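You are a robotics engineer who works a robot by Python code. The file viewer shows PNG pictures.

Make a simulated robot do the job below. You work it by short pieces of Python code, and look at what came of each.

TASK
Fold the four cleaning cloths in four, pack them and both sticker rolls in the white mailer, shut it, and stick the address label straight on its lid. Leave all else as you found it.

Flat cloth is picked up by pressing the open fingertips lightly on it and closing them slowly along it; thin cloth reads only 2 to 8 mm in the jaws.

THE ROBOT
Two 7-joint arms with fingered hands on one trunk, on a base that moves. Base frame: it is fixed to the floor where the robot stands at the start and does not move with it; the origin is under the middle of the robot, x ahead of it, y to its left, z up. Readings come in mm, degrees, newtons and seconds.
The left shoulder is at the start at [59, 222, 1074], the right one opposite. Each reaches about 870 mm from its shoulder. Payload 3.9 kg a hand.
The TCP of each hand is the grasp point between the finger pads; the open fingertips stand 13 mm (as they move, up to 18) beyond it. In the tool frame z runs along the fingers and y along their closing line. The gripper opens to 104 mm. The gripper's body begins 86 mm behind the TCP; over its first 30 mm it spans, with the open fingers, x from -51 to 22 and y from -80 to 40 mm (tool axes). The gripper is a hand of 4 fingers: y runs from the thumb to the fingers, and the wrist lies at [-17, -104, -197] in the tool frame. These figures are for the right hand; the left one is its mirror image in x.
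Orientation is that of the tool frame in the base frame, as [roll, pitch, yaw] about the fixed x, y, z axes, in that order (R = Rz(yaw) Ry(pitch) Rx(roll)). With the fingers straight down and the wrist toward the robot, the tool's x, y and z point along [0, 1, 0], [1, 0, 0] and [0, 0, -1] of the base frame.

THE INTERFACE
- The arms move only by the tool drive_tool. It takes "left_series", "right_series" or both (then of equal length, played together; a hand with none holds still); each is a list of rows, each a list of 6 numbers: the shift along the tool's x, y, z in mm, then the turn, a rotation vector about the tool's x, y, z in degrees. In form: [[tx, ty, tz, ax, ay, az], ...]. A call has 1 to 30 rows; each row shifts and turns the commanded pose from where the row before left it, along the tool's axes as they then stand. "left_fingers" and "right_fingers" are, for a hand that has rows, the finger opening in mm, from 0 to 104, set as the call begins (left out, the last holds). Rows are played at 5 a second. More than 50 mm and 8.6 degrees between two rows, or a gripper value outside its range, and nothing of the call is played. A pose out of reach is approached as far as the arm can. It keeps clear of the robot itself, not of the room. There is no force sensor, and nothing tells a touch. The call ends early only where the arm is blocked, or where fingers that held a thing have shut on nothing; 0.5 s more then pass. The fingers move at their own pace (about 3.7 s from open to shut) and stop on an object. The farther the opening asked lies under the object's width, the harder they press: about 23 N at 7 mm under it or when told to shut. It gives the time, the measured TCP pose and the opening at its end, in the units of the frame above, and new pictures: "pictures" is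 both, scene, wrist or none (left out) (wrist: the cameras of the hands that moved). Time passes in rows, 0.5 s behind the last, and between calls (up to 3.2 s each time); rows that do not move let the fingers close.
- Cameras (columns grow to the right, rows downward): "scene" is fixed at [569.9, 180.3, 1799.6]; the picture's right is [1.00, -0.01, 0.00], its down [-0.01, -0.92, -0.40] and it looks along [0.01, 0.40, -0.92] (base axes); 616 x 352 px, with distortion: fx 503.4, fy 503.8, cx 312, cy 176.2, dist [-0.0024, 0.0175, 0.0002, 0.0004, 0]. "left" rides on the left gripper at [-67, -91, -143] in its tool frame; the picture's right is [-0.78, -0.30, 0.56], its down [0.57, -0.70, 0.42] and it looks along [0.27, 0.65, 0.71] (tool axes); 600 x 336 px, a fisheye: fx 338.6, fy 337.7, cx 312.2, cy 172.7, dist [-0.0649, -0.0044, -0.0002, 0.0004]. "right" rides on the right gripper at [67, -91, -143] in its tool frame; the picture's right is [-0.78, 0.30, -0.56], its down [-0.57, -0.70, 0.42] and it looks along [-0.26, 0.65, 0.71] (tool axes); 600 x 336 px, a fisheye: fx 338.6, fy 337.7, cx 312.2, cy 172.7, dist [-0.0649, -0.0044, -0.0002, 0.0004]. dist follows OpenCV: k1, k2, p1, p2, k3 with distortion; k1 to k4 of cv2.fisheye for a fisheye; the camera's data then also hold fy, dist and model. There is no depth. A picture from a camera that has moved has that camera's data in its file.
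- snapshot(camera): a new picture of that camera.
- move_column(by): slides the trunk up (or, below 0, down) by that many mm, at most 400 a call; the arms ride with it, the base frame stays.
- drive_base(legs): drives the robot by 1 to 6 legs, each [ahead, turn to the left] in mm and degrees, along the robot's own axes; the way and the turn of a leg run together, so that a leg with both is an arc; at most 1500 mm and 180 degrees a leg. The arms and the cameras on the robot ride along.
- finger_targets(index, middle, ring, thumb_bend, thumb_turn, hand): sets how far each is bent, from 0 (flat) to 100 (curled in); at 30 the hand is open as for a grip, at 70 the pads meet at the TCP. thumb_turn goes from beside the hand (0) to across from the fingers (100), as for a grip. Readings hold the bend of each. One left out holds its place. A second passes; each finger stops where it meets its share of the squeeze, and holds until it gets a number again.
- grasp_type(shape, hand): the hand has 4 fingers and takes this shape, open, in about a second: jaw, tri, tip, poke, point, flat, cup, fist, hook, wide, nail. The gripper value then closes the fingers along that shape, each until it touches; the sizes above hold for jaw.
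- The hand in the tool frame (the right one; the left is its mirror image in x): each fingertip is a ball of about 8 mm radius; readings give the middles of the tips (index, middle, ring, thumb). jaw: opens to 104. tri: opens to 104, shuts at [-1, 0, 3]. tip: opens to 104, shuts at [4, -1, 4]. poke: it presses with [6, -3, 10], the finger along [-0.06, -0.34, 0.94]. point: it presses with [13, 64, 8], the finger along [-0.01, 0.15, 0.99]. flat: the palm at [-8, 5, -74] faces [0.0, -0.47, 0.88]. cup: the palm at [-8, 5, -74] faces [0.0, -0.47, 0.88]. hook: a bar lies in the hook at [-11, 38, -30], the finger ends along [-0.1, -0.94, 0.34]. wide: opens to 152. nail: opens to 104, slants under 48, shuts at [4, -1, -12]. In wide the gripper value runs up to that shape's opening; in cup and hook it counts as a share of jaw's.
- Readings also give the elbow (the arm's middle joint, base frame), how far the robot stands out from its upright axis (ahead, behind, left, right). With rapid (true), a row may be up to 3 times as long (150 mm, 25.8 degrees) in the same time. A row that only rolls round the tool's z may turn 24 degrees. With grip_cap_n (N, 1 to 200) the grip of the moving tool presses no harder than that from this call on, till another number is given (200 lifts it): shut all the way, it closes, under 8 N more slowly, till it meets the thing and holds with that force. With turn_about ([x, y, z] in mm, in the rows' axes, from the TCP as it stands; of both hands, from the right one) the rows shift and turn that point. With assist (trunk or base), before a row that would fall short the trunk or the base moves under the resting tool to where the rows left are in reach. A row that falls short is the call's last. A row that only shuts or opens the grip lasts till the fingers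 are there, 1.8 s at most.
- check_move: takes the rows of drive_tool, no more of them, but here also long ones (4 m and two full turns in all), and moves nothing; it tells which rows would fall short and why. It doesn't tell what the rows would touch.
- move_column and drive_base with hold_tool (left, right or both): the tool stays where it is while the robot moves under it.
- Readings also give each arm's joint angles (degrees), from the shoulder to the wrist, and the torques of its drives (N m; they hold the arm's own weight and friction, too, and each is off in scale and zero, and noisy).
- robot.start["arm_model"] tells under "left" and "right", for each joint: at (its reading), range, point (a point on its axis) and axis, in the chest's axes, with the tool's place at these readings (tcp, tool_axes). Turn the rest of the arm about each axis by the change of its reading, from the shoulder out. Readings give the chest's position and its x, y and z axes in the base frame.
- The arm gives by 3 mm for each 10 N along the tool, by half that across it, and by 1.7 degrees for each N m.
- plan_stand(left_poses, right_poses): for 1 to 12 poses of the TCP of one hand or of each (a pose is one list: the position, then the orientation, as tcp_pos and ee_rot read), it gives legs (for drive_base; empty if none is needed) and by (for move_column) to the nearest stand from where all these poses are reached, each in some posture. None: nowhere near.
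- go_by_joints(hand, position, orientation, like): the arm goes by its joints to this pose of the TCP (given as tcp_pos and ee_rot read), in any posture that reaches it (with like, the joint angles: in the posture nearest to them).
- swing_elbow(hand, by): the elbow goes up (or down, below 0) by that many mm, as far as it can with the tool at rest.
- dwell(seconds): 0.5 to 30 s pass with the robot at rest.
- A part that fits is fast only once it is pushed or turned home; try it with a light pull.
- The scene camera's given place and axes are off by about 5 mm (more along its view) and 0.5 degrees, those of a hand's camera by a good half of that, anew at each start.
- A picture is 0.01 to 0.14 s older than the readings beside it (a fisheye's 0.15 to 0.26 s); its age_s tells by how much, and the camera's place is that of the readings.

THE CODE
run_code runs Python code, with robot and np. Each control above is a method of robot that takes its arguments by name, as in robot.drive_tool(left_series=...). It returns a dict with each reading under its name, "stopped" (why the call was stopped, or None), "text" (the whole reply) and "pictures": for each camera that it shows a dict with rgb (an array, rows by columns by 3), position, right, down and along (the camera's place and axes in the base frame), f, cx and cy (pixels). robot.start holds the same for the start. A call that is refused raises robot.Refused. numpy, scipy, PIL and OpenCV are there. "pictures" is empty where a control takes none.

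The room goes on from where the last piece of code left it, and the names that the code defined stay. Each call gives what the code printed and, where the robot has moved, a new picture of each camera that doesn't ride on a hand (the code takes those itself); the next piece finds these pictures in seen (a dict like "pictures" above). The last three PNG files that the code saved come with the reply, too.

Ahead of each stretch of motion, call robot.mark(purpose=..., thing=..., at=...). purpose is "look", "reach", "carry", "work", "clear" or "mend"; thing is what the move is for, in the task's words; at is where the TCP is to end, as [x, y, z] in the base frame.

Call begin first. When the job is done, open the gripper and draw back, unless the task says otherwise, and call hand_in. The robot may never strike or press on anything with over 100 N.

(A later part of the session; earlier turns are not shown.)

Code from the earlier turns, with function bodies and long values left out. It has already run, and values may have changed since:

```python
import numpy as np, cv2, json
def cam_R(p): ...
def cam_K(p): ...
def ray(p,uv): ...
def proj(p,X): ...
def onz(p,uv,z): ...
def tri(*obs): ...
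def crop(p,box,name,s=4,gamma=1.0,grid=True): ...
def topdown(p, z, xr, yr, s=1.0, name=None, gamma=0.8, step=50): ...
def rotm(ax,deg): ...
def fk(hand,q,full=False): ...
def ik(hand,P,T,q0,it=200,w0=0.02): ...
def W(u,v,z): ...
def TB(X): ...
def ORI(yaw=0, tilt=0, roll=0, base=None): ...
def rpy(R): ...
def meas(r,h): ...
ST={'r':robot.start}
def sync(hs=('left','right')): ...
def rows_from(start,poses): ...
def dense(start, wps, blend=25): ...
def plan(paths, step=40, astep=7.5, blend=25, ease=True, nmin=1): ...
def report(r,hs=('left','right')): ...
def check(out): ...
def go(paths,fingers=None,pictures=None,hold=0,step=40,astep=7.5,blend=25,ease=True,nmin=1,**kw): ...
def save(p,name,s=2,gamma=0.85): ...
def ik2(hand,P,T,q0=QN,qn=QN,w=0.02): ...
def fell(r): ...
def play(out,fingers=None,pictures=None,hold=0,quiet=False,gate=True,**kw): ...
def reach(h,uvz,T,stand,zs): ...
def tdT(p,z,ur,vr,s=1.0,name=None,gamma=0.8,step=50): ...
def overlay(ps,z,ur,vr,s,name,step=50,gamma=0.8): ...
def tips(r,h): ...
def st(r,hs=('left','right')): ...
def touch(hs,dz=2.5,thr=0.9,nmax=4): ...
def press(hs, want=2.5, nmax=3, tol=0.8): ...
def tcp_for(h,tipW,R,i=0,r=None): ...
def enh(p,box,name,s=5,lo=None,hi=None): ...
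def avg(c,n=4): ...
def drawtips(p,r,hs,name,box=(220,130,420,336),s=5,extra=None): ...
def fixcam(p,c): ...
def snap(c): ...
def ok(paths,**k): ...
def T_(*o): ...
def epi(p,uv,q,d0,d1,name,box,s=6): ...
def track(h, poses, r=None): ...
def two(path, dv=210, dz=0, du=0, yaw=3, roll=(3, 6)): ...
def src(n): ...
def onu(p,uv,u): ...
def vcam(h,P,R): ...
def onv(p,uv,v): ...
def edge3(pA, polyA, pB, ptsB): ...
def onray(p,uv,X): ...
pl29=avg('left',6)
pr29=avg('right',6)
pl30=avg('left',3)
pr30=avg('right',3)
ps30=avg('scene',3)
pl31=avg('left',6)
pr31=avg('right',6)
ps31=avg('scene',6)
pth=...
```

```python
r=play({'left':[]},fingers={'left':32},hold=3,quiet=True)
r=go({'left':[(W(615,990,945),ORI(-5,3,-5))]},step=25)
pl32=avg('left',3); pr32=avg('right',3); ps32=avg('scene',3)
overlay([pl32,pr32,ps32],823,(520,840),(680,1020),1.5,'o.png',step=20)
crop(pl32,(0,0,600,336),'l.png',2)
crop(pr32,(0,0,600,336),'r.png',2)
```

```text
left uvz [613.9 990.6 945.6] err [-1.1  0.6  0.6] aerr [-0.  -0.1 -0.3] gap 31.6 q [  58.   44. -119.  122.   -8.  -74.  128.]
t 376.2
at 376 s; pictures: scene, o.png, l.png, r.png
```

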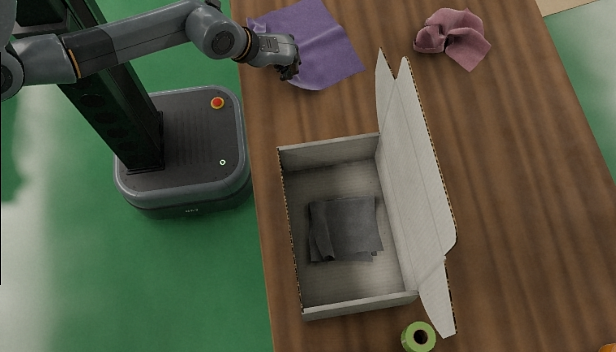

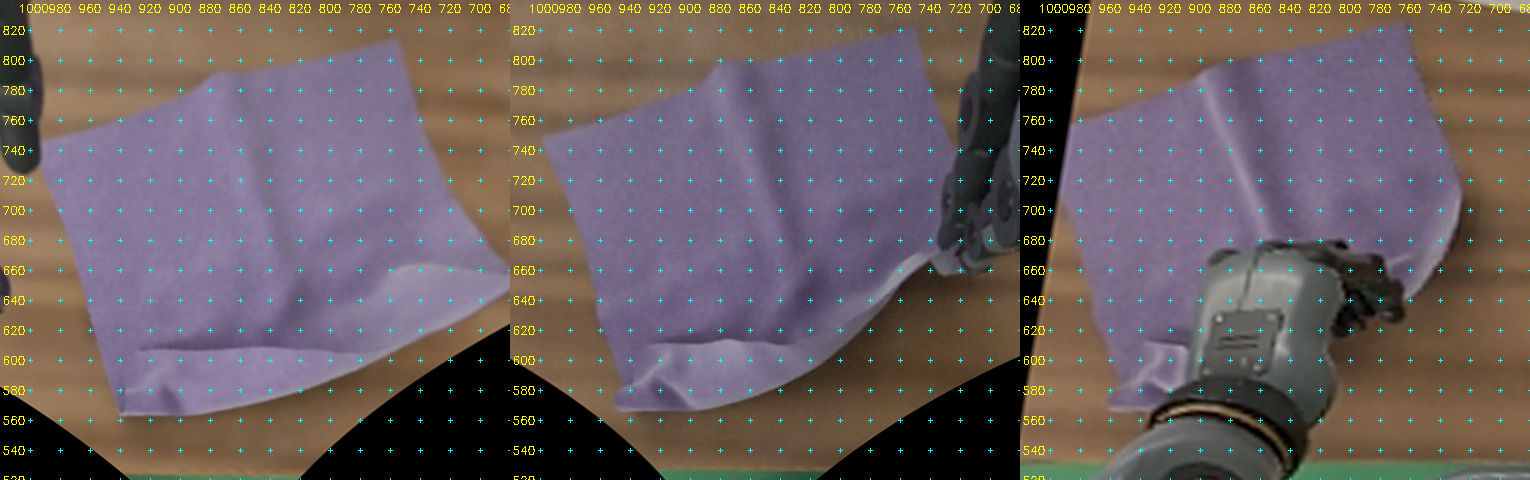

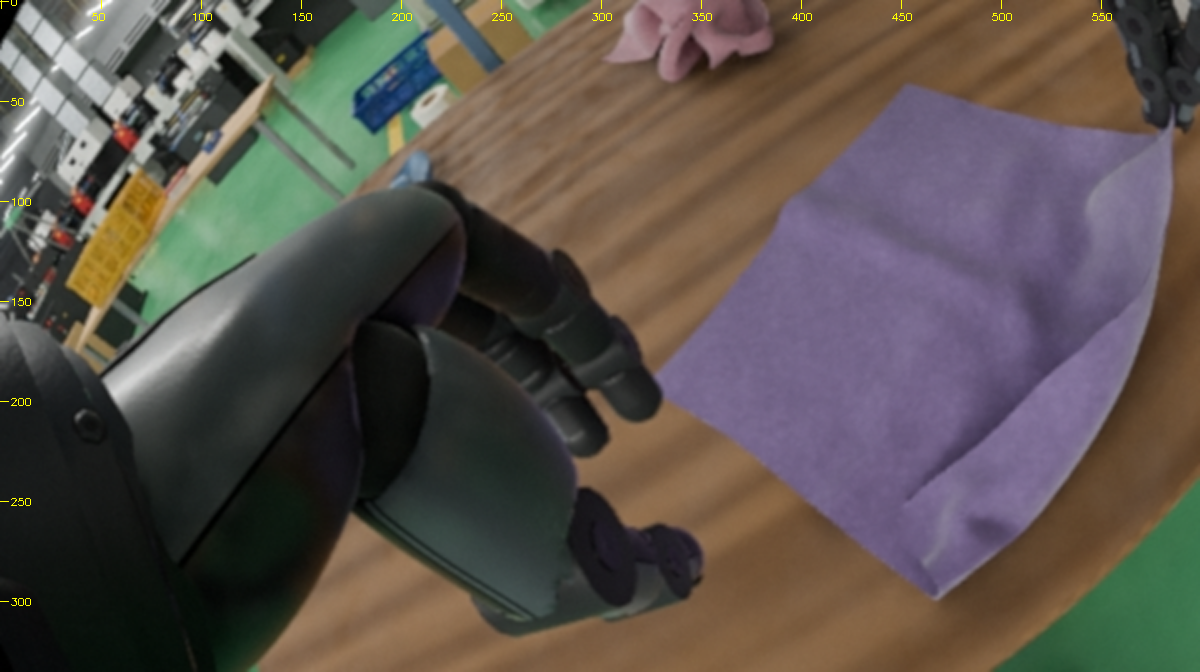

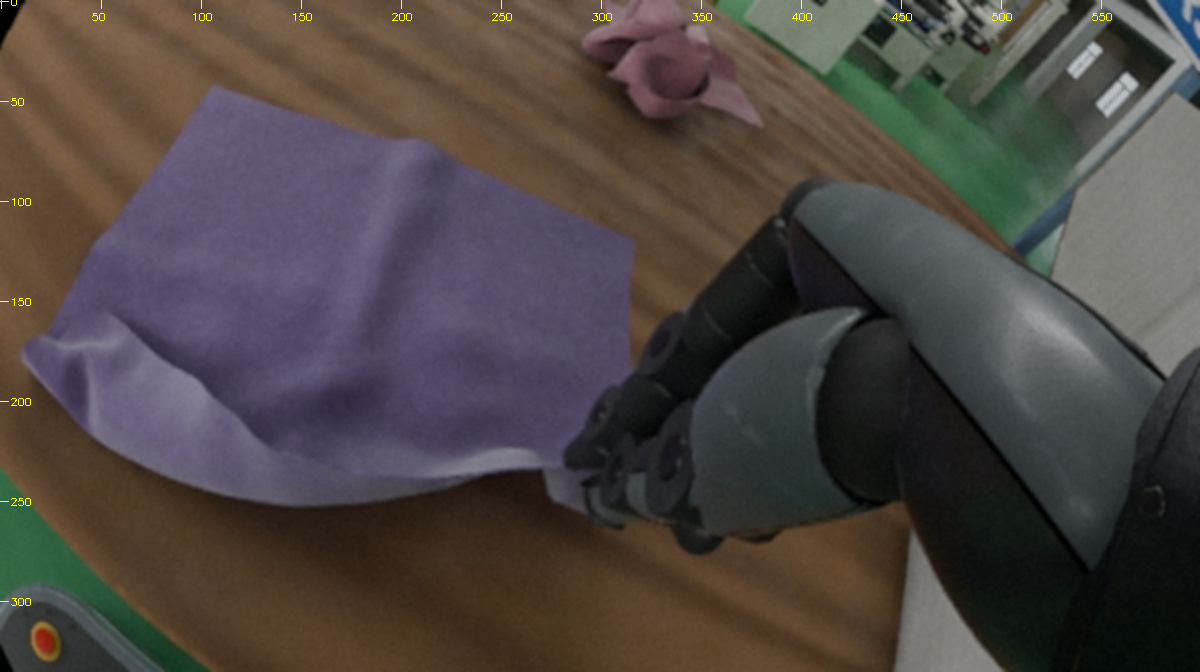

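```python
pl33=avg('left',6); pr33=avg('right',6)
enh(pl33,(420,200,540,310),'l.png',9,lo=40,hi=170)
enh(pr33,(0,130,130,250),'r.png',8,lo=20,hi=150)
T_((pl33,(452,251)),(pr33,(54,156)))
T_((pl33,(467,299)),(pr33,(11,178)))
```

```text
[609.1 928.1 821.6] [[-1.1, -1.7], [-1.1, 1.8]] dist to right 213 to left 139
[564.2 940.4 831.8] [[-1.2, -1.8], [-1.1, 1.9]] dist to right 228 to left 134
at 376 s; pictures: l.png, r.png
```

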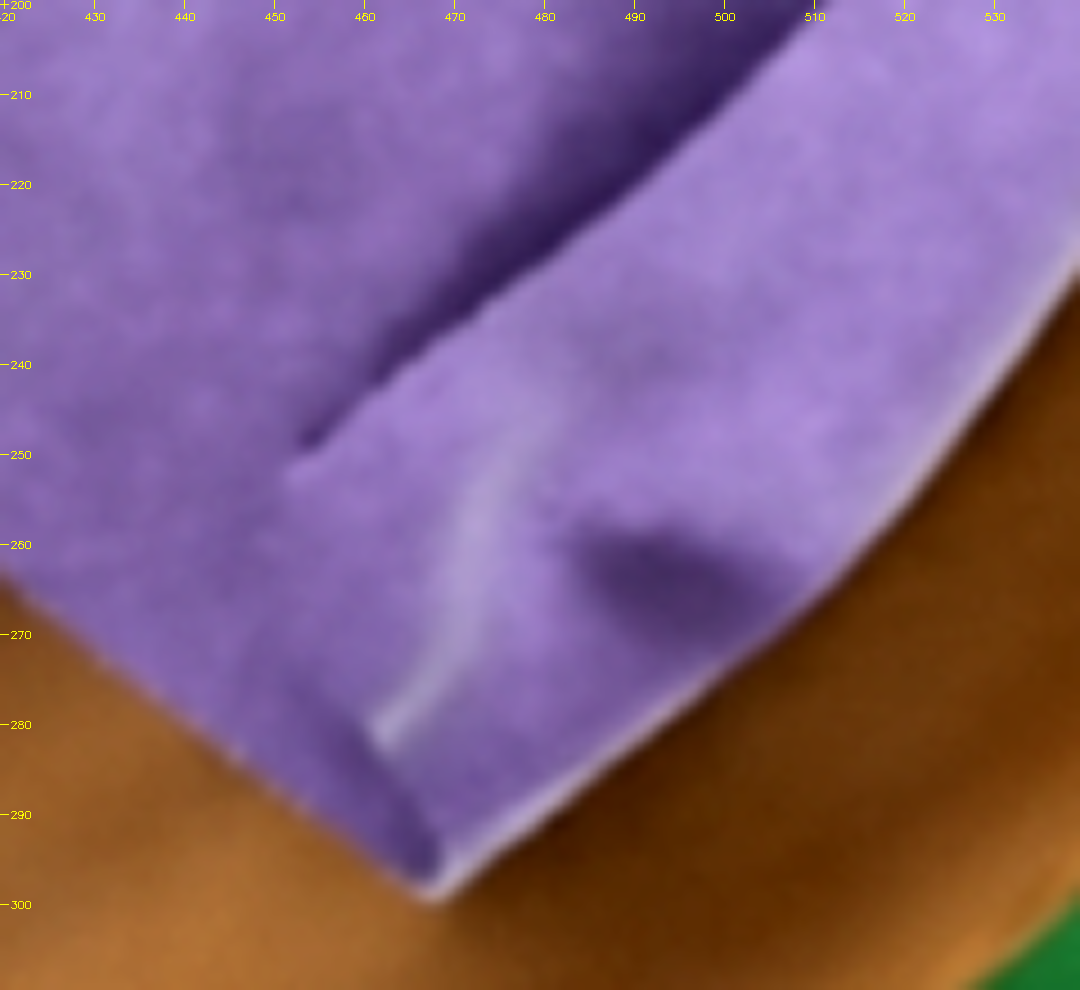

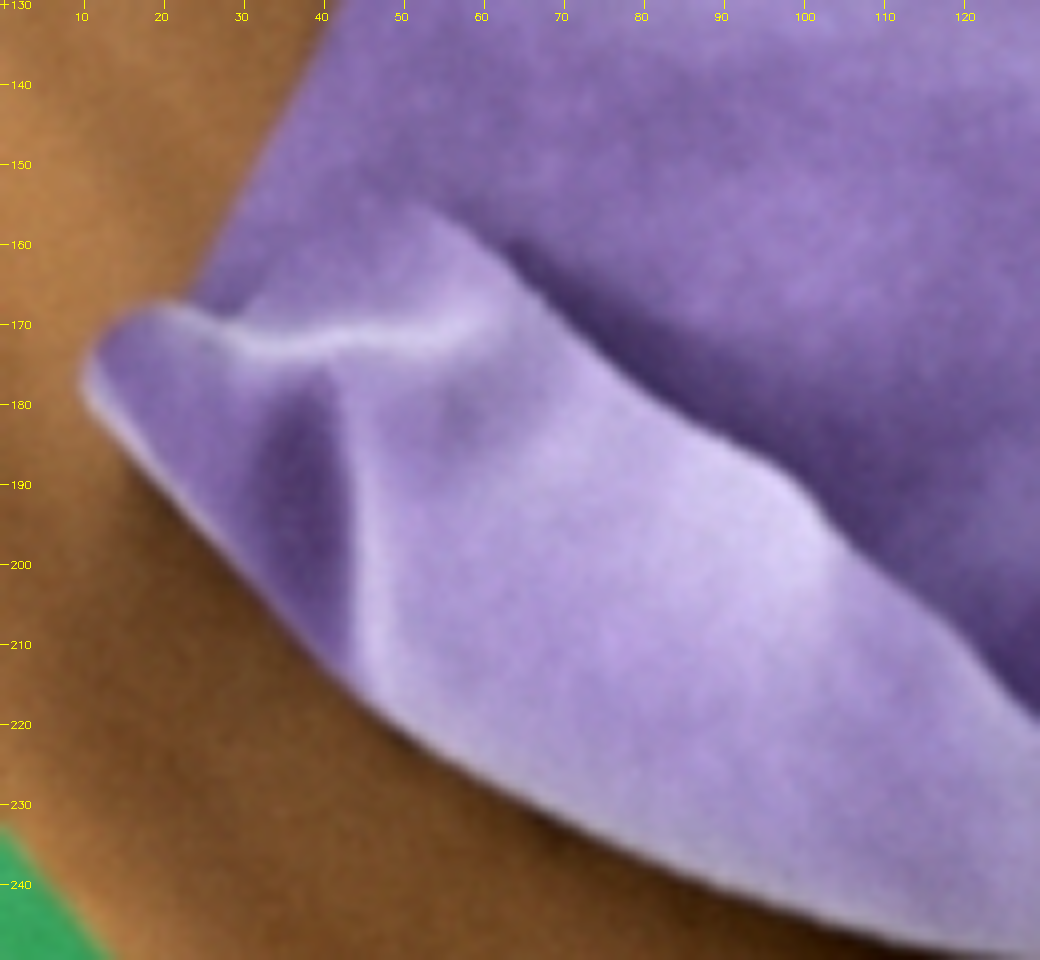

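```python
pth={'right':[(W(645,750,970),ORI(2,3,3)),(W(690,790,1100),ORI(7,0,-17)),(W(700,800,1158),ORI(10,0,-25))],
     'left':[(W(635,1015,965),ORI(-8,2,-25)),(W(668,1025,970),ORI(-13,0,-55)),(W(680,990,955),ORI(-15,0,-72))]}
print(ok(pth,step=28,astep=8,blend=30))
r=go(pth,step=[28,28,18],astep=8,blend=30)
r=robot.dwell(seconds=1.0); ST['r']=r
pl34=avg('left',3); pr34=avg('right',3); ps34=avg('scene',3)
crop(pl34,(0,0,600,336),'l.png',2,gamma=0.8)
crop(pr34,(0,0,600,336),'r.png',2,gamma=0.8)
enh(ps34,(260,0,380,90),'g.png',7)
```

```text
ok
right uvz [ 699.6  800.  1158.7] err [-0.4 -0.   0.7] aerr [-0.2 -0.1 -0.1] gap 0.0 q [   9.   27.  -40.  137.  -14. -106.   23.]
left uvz [678.8 990.1 955.6] err [-1.2  0.1  0.6] aerr [-0.3  0.1 -0.2] gap 31.6 q [ -2.  30. -38.  77. -46.  39. 136.]
t 379.2
at 381 s; pictures: scene, l.png, r.png, g.png
```

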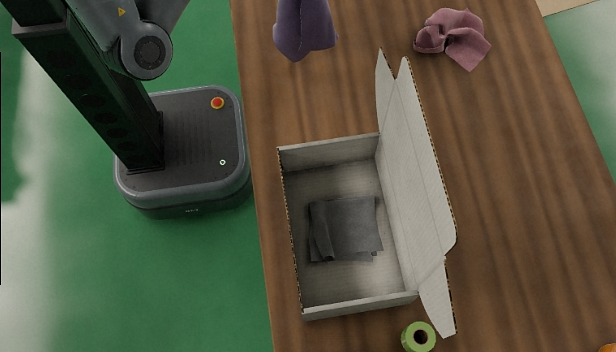

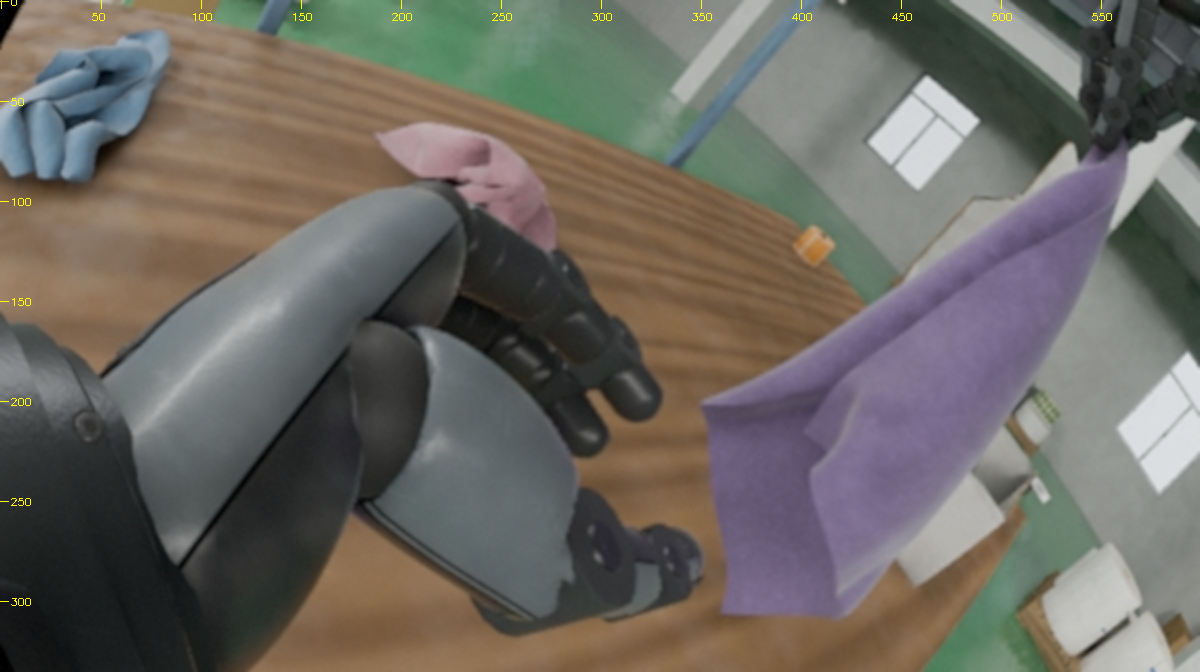

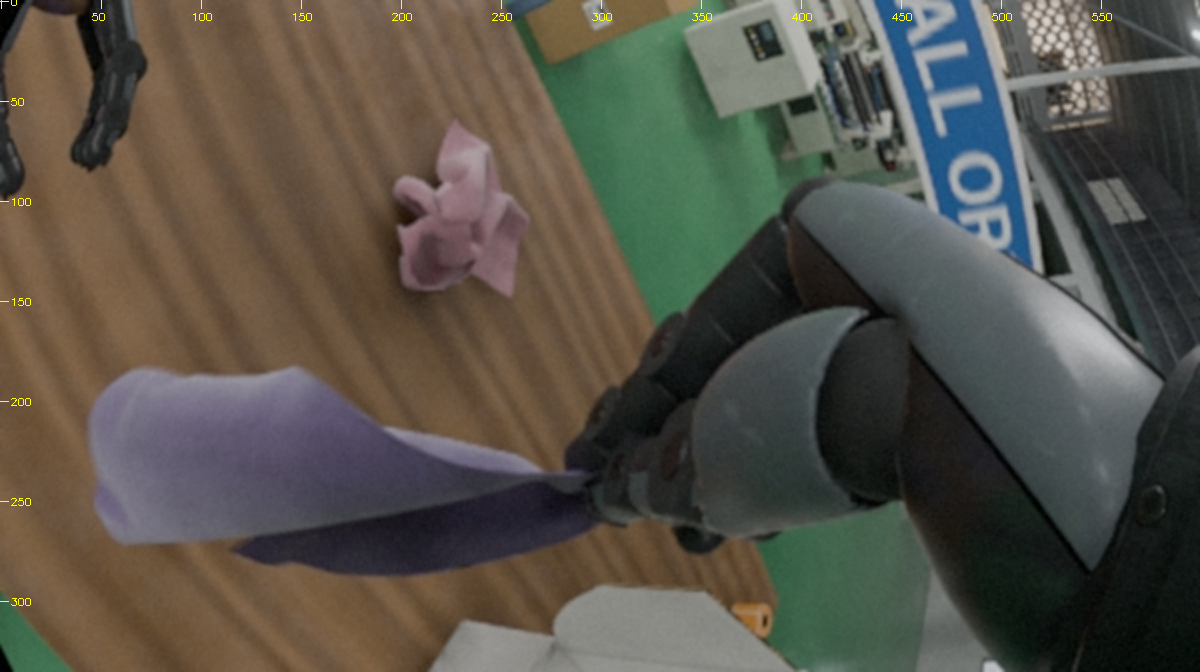

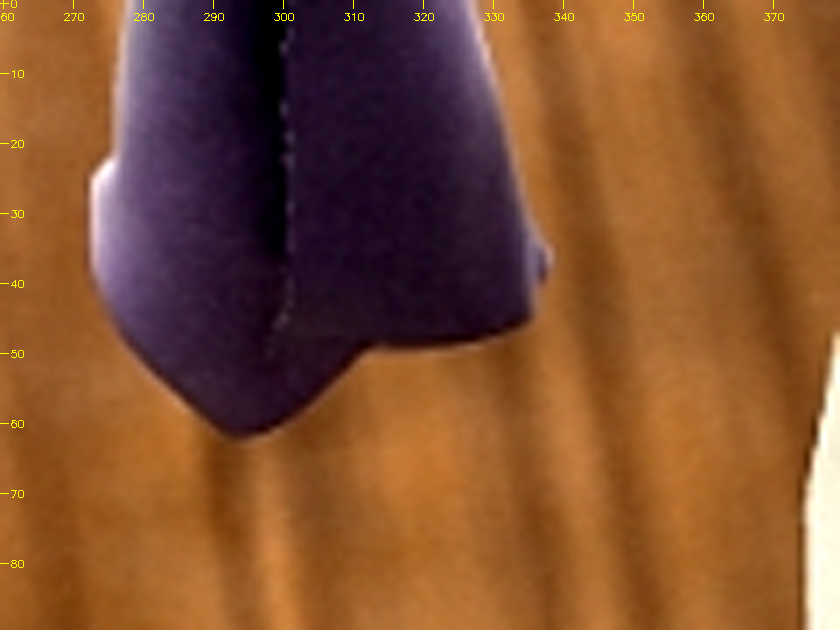

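```python
pl35=avg('left',5); pr35=avg('right',5); ps35=avg('scene',4)
enh(pl35,(340,140,480,320),'l.png',6,lo=50,hi=190)
enh(pr35,(30,160,230,300),'r.png',6,lo=20,hi=170)
print(TB(pl35['position']),TB(pr35['position']))
T_((pl35,(402,213)),(pr35,(148,183)))
T_((pl35,(406,237)),(pr35,(68,184)))
T_((pl35,(417,300)),(pr35,(45,215)))
T_((pl35,(361,306)),(ps35,(294,62)))
T_((pl35,(351,201)),(ps35,(338,37)))
```

```text
[ 621.2 1125.4 1063.5] [ 591.   903.6 1259.8]
[721.5 829.3 948. ] [[-6.0, -26.0], [-18.9, 16.1]] dist to right 213 to left 167
[670.3 882.4 950.8] [[-1.7, -4.0], [-2.5, 2.6]] dist to right 225 to left 108
[629.2 875.7 924.6] [[-4.6, -11.0], [-7.2, 5.9]] dist to right 256 to left 128
[656.8 811.5 820.8] [[-3.1, -5.7], [-3.3, 0.7]] dist to right 340 to left 225
[760.4 810.7 888.4] [[-2.4, -5.5], [-2.7, 1.5]] dist to right 277 to left 208
at 383 s; pictures: l.png, r.png
```

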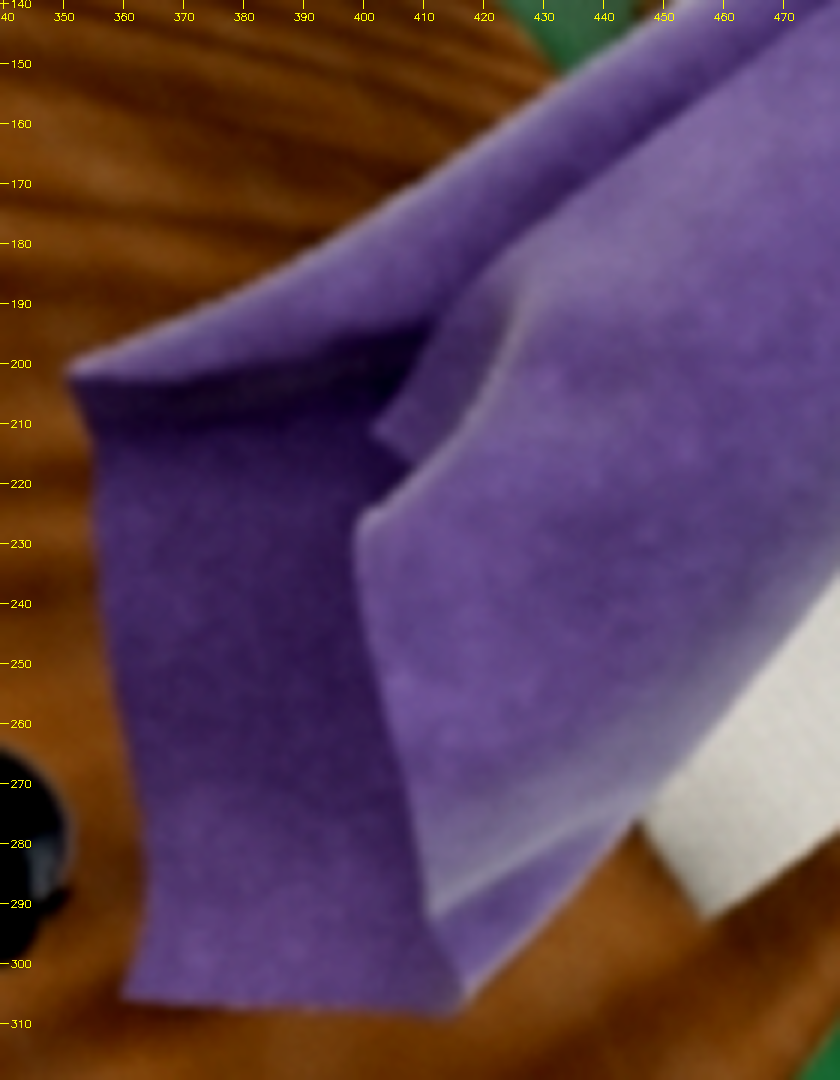

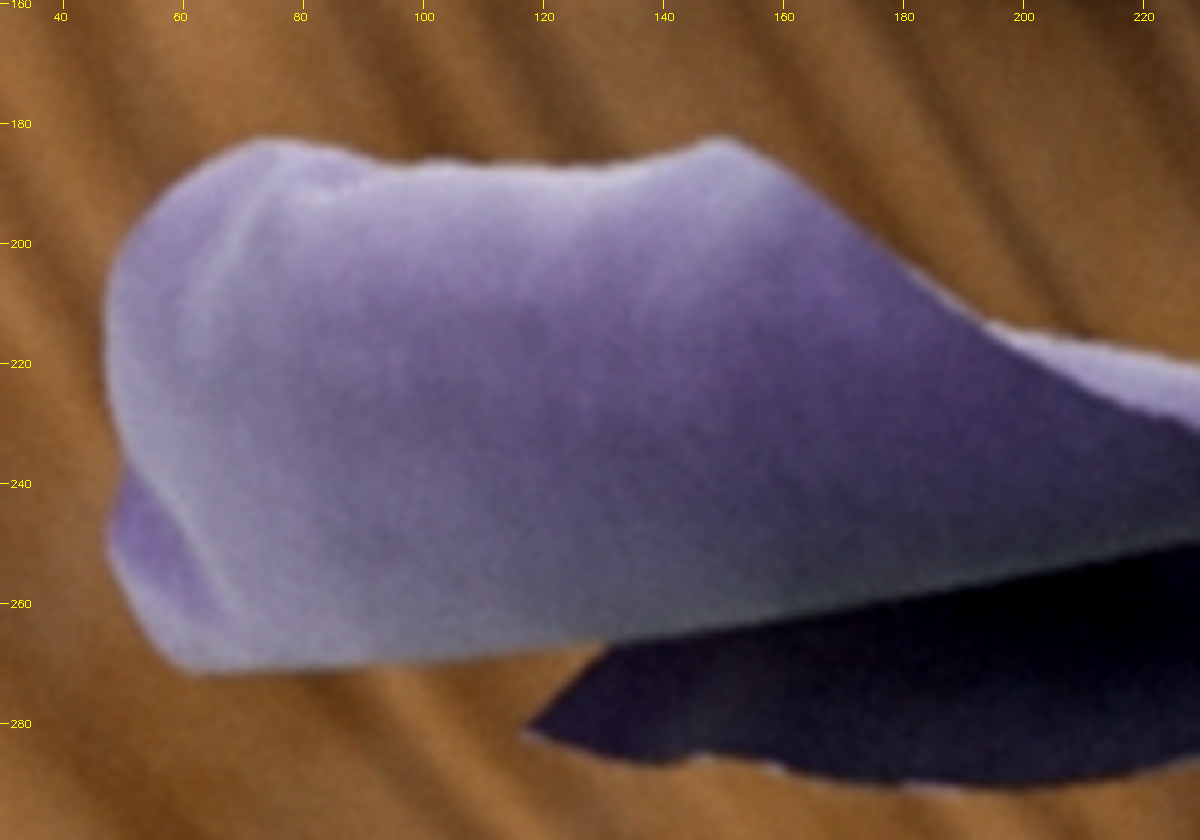

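```python
T_((pr35,(117,281)),(ps35,(299,46)))
BR=np.array([-22,-35.]); dirB=180
for yr,rl in [(-20,-25),(-35,-20),(-45,-15),(-55,-10),(-65,-5)]:
    Rr=ORI(yr,0,rl); Pr=W(700,850,1158)
    a=np.radians(yr-10); o=np.array([[np.cos(a),-np.sin(a)],[np.sin(a),np.cos(a)]])@BR
    print('right',yr,rl,ok({'right':[(Pr,Rr)]})[:90],track('right',plan({'right':[(Pr,Rr)]})['right'])[-1].round(),o.round(),'flap dir',dirB+yr-10)
for yl in (20,35,50,65):
    Rl=ORI(yl,0,-68); Pl=W(670,850,925)
    pp={'left':[(Pl-Rl[:,2]*70,Rl),(Pl,Rl)]}
    print('left',yl,ok(pp)[:90],track('left',plan(pp)['left'])[-1].round())
```

```text
[665.5 772.7 925.8] [[4.2, -5.3], [-3.5, 1.1]] dist to right 237 to left 220
right -20 -25 ok [  11.   -7.  -38.  113.  -48. -115.   27.    2.    0.] [-37. -19.] flap dir 150
right -35 -20 ok [  10.  -16.  -32.  108.  -57. -115.   35.    1.    0.] [-40.  -9.] flap dir 135
right -45 -15 ok [   9.  -21.  -29.  107.  -61. -115.   43.    1.    0.] [-41.  -2.] flap dir 125
right -55 -10 ok [   8.  -23.  -27.  107.  -63. -115.   52.    3.    1.] [-41.   5.] flap dir 115
right -65 -5 ok [   8.  -23.  -26.  106.  -64. -115.   62.   12.    3.] [-40.  12.] flap dir 105
left 20 ok [-31. -20. -26.  76. -56.  15.  98.   0.   0.]
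left 35 ok [-40. -23. -31.  81.  -7.  12.  44.  50.   6.]
left 50 ok [-36. -23. -38.  83.  50.  27.  -2.  16.   2.]
left 65 ok [-26. -23. -44.  74.  65.  53.  -5.   6.   1.]
at 383 s; pictures: scene
```

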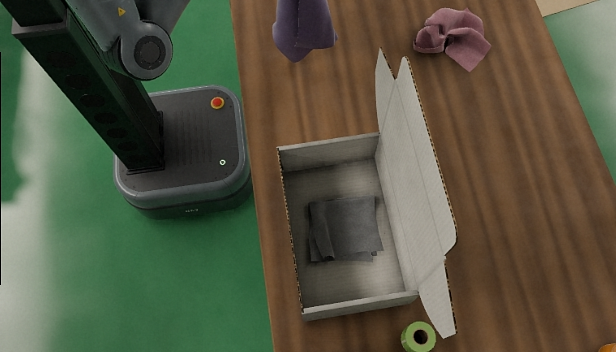

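```python
RL=ORI(15,0,-66)
pth={'right':[(W(700,845,1168),ORI(-55,0,-10)),(W(700,850,1156),ORI(-55,0,-10))],'left':[(W(640,985,965),ORI(12,0,-67)),(W(636,960,962),RL)]}
print(ok(pth,step=[25,8],astep=6.5,blend=5))
r=go(pth,step=[25,8],astep=6.5,blend=5)
r=robot.dwell(seconds=0.8); ST['r']=r
pl36=avg('left',4); pr36=avg('right',4); ps36=avg('scene',4)
crop(pl36,(200,0,600,336),'l.png',3,gamma=0.8)
crop(pr36,(0,100,400,336),'r.png',3,gamma=0.8)
enh(ps36,(260,0,380,90),'g.png',7)
```

```text
ok
right uvz [ 700.4  850.2 1155.9] err [ 0.4  0.2 -0.1] aerr [-0.2 -0.1 -0.2] gap 0.0 q [  87.   51.  -93.  130.   73. -108.  148.]
left uvz [634.8 960.4 962.8] err [-1.2  0.4  0.8] aerr [-0.3 -0.2 -0.1] gap 31.6 q [-32.  13. -33.  98. -54.   9. 122.]
t 387.3
at 389 s; pictures: scene, l.png, r.png, g.png
```

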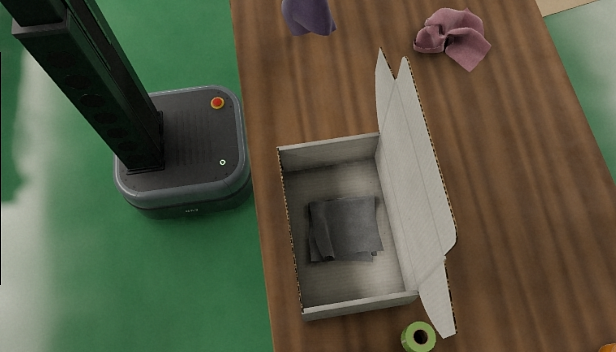

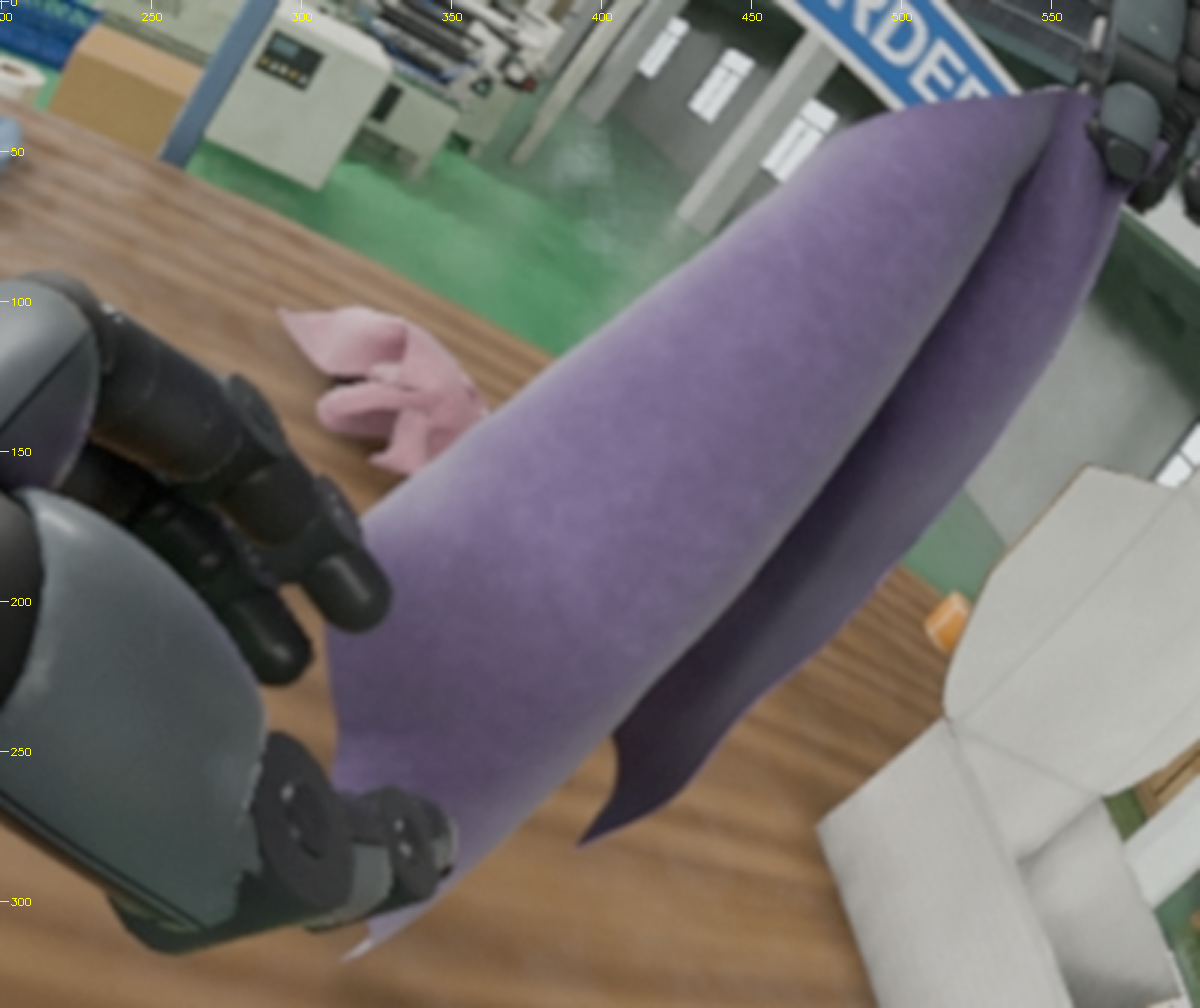

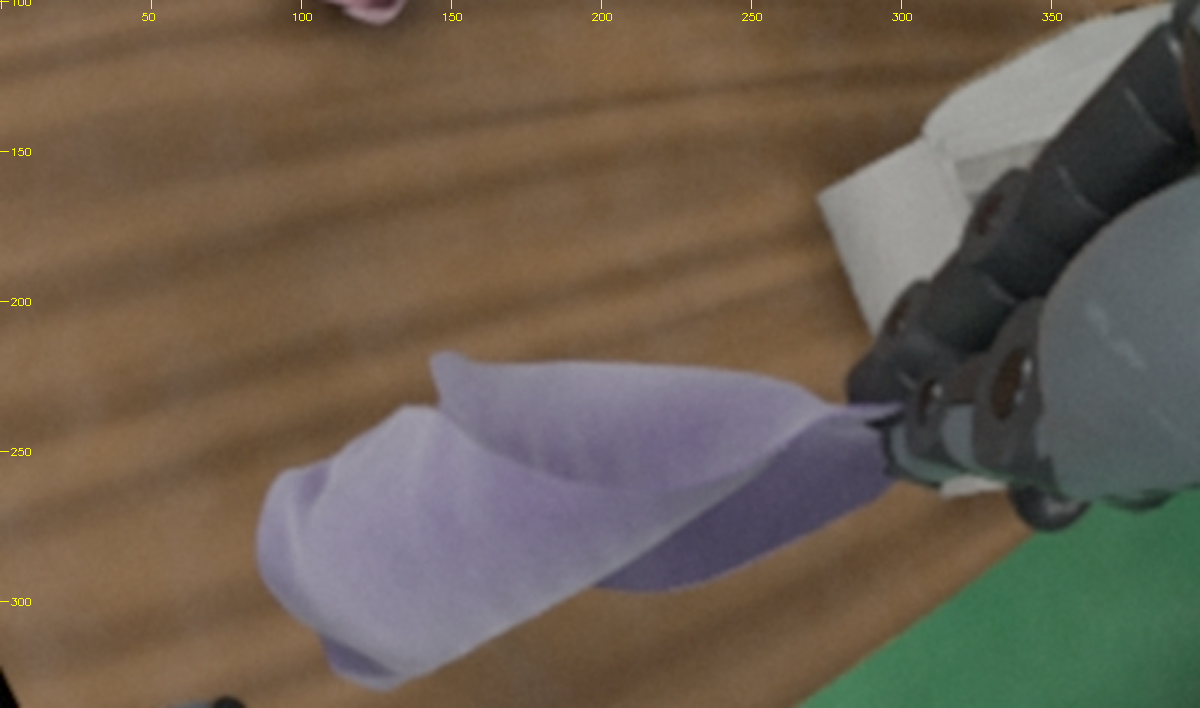

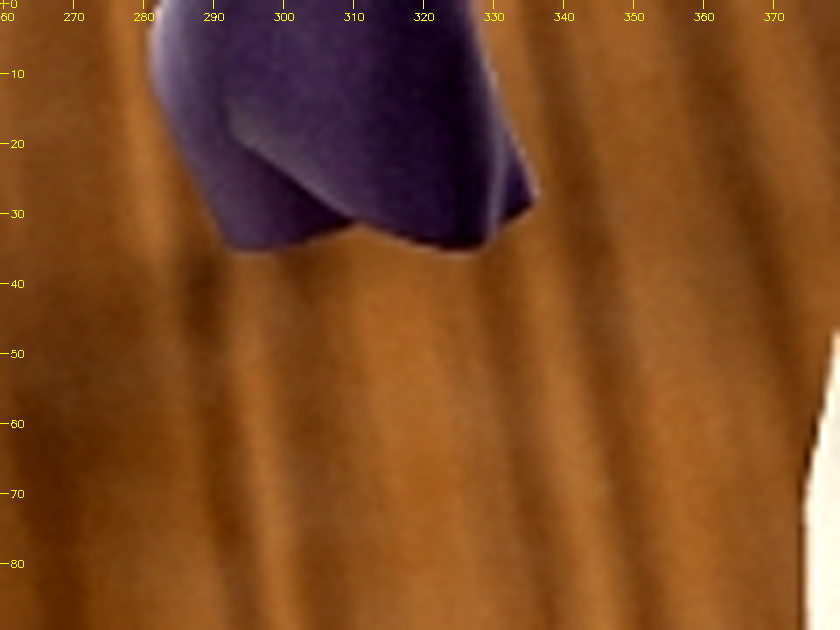

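```python
pl37=avg('left',4); ps37=avg('scene',5)
enh(pl37,(340,170,500,330),'l.png',6,lo=10,hi=150)
enh(ps37,(270,0,345,45),'g.png',14,lo=10,hi=120)
T_((pl36,(392,282)),(ps36,(293,19)))
T_((pl36,(404,246)),(ps36,(325,35)))
T_((pl36,(314,319)),(ps36,(293,35)))
print(TB(pl37['position']), TB(np.array(ST['r']['right_elbow'])))
```

```text
[665.7 855.1 912.6] [[-1.8, -8.5], [-2.7, 2.1]] dist to right 246 to left 120
[729.3 808.7 899.7] [[-1.7, -8.2], [-3.1, 2.8]] dist to right 261 to left 189
[666.7 881.9 826.9] [[-1.3, -7.0], [-2.5, 1.7]] dist to right 332 to left 160
[ 520.  1038.  1081.9] [ 598.4  614.3 1455.1]
at 389 s; pictures: l.png, g.png
```

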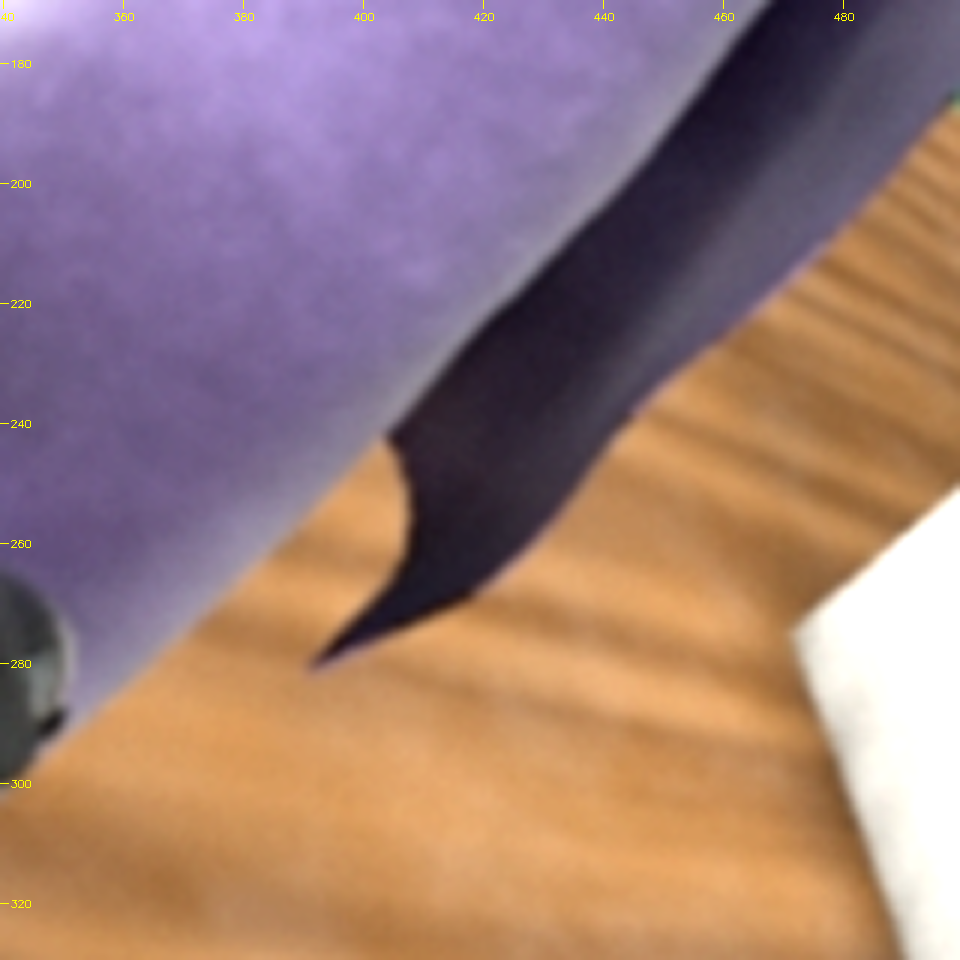

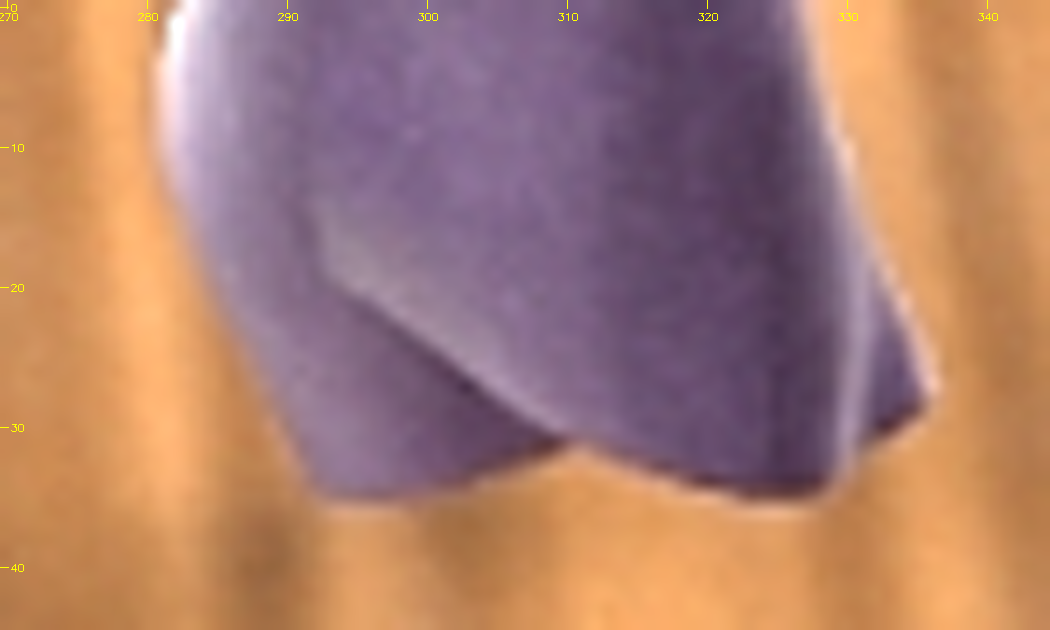

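```python
B=onray(pl37,(391,281.5),tri((pl37,(391,281.5)),(ps37,(292.5,19)))[0]); print(TB(B))
def dvec(yaw,el): return W(np.cos(np.radians(yaw))*np.cos(np.radians(el)),np.sin(np.radians(yaw))*np.cos(np.radians(el)),np.sin(np.radians(el)))
tgt=B+20*dvec(-47,42)
for yl,rl in [(35,-82),(45,-82),(55,-82)]:
    RL=ORI(yl,0,rl); P=tgt-RL@np.array([-1,0,3.])
    pp={'left':[(P-dvec(-50,-8)*60,RL),(P,RL)]}
    print(yl,rl,TB(P),ok(pp)[:100],track('left',plan(pp)['left'])[-1].round())
```

```text
[659.4 853.8 910. ]
35 -82 [667.8 845.4 922.8] ok [-30. -23. -28.  67.  -9.  31.  61.  15.   2.]
45 -82 [667.4 845.1 922.8] ok [-29. -23. -34.  67.  17.  36.  39.  11.   1.]
55 -82 [667.  844.7 922.8] left hand would fall short: row 8 (row 8: the arm would meet the robot's body; short by 8.0 mm and 0 [-25. -23. -39.  64.  37.  48.  26.   9.   1.]
at 389 s; pictures: scene
```

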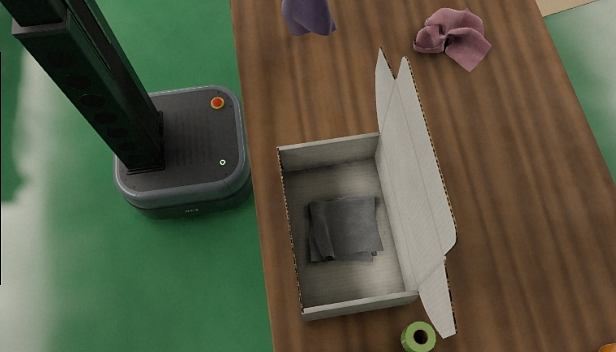

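```python
robot.mark(purpose='mend',thing='lilac cleaning cloth',at=W(667,845,923).tolist())
RL=ORI(42,0,-82)
pp={'left':[(W(605,915,940),ORI(30,0,-76)),(W(624,879,927),RL)]}
print(ok(pp))
r=go(pp,fingers={'left':20},step=22,blend=20)
pl38=avg('left',4); ps38=avg('scene',4)
drawtips(pl38,r,['left'],'l.png',box=(240,130,480,336),s=5)
enh(ps38,(250,0,345,55),'g.png',11,lo=10,hi=120)
```

```text
ok
left uvz [622.1 878.6 927.4] err [-1.9 -0.4  0.4] aerr [ 0.1  0.1 -0.1] gap 19.6 q [-20.   6. -57.  88.  68.  45.  15.]
t 392.5
at 393 s; pictures: scene, l.png, g.png
```

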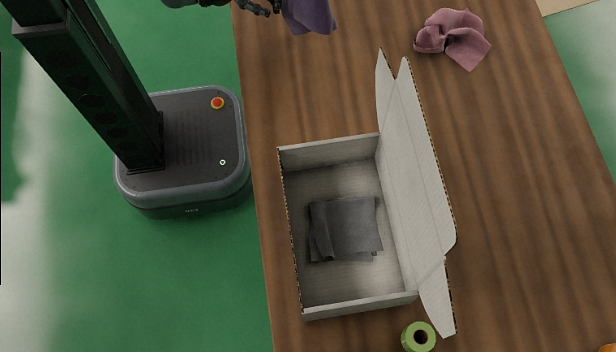

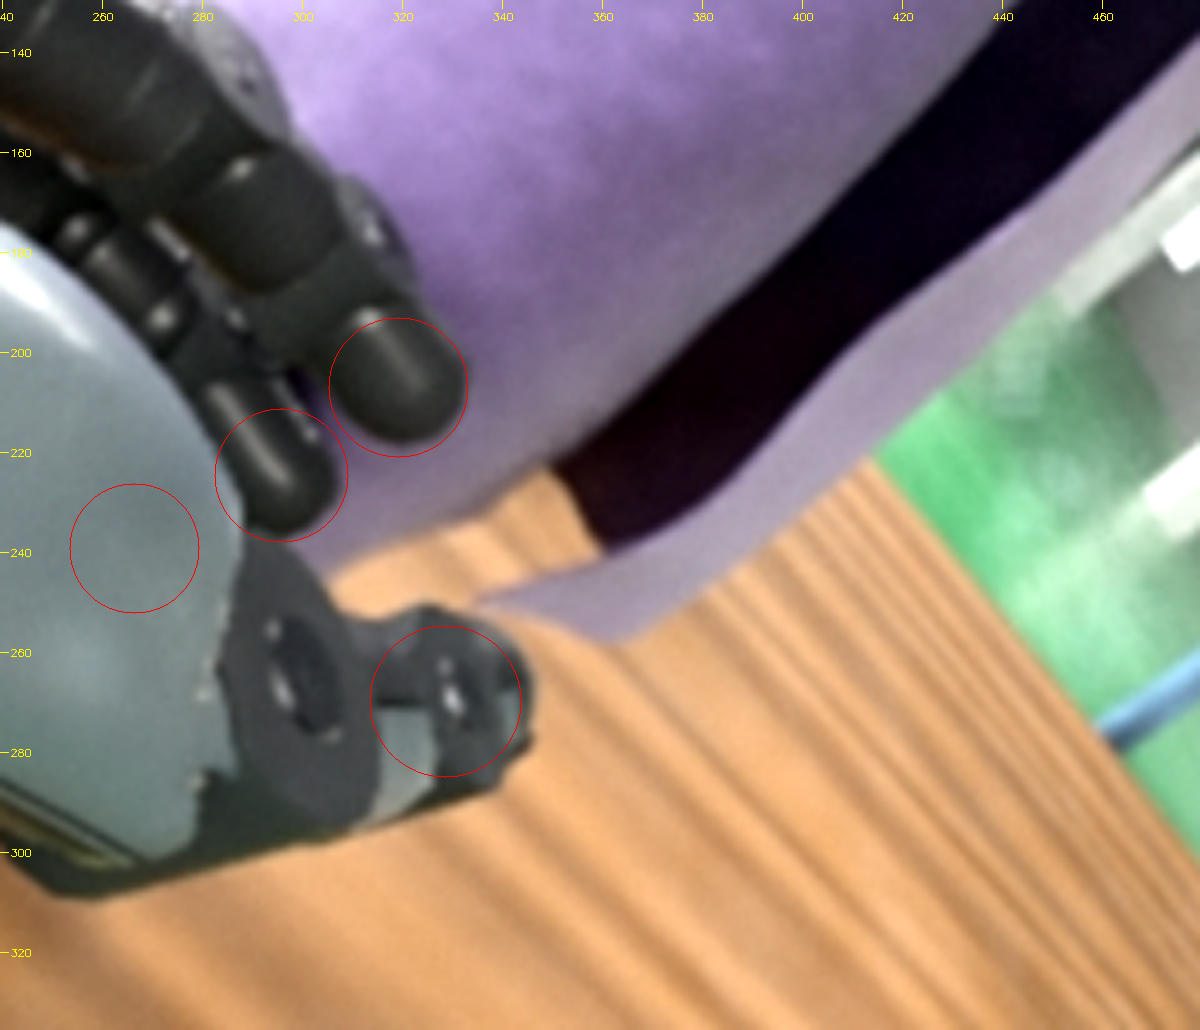

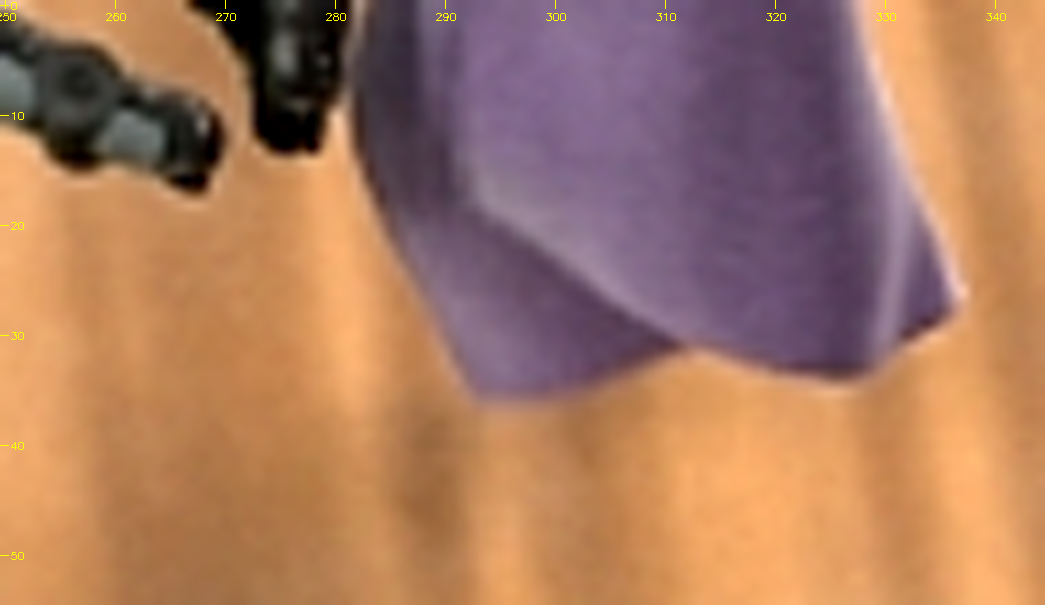

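```python
B=T_((pl37,(391,281.5)),(pl38,(333,250)))
edge3(pl37,[(391,281.5),(405,275),(418,269),(432,255),(445,238),(470,217)],pl38,[(346,245),(360,240),(380,228),(410,197)])
edge3(pl37,[(391,281.5),(399,273),(405,266),(408,255),(404,243)],pl38,[(348,254),(363,258)])
print(tips(ST['r'],'left'),TB(pl38['position']))
```

```text
[658.1 855.5 911.5] [[-0.1, 0.1], [0.2, -0.0]] dist to right 248 to left 46
(346, 245) [400. 277.] [656.8 853.5 921.4] [[0.1, -0.1], [-0.2, 0.0]]
(360, 240) [412. 272.] [655.5 850.9 931.7] [[-0.1, 0.1], [0.1, -0.0]]
(380, 228) [425. 262.] [655.5 849.3 947. ] [[0.0, -0.0], [-0.1, 0.0]]
(410, 197) [445. 238.] [658.  852.4 973.9] [[-0.1, 0.0], [0.1, -0.0]]
(348, 254) [399. 273.] [669.2 842.9 911.4] [[0.1, -0.0], [-0.1, 0.0]]
(363, 258) [406. 262.] [685.9 826.8 909.5] [[0.1, -0.0], [-0.1, 0.0]]
[[639.2 887.4 935. ]
 [637.9 888.4 916.7]
 [633.9 893.7 897. ]
 [609.6 863.8 927.3]] [ 466.4  917.3 1014.5]
at 393 s; pictures: none, as the robot has not moved
```

```python
tgt=W(667+1.5,842.5,926)
P=tgt-RL@np.array([-1,0,3.])
r=go({'left':[(P,RL)]},step=13)
pl39=avg('left',3); ps39=avg('scene',3)
drawtips(pl39,r,['left'],'l.png',box=(240,130,440,336),s=5)
enh(ps39,(250,0,345,55),'g.png',11,lo=10,hi=120)
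```

```text
left uvz [665.  844.8 925.4] err [-1.4 -0.  -0. ] aerr [ 0.1  0.1 -0.2] gap 19.6 q [-14.  -1. -54.  79.  69.  43.  14.]
t 396.7
at 397 s; pictures: scene, l.png, g.png
```

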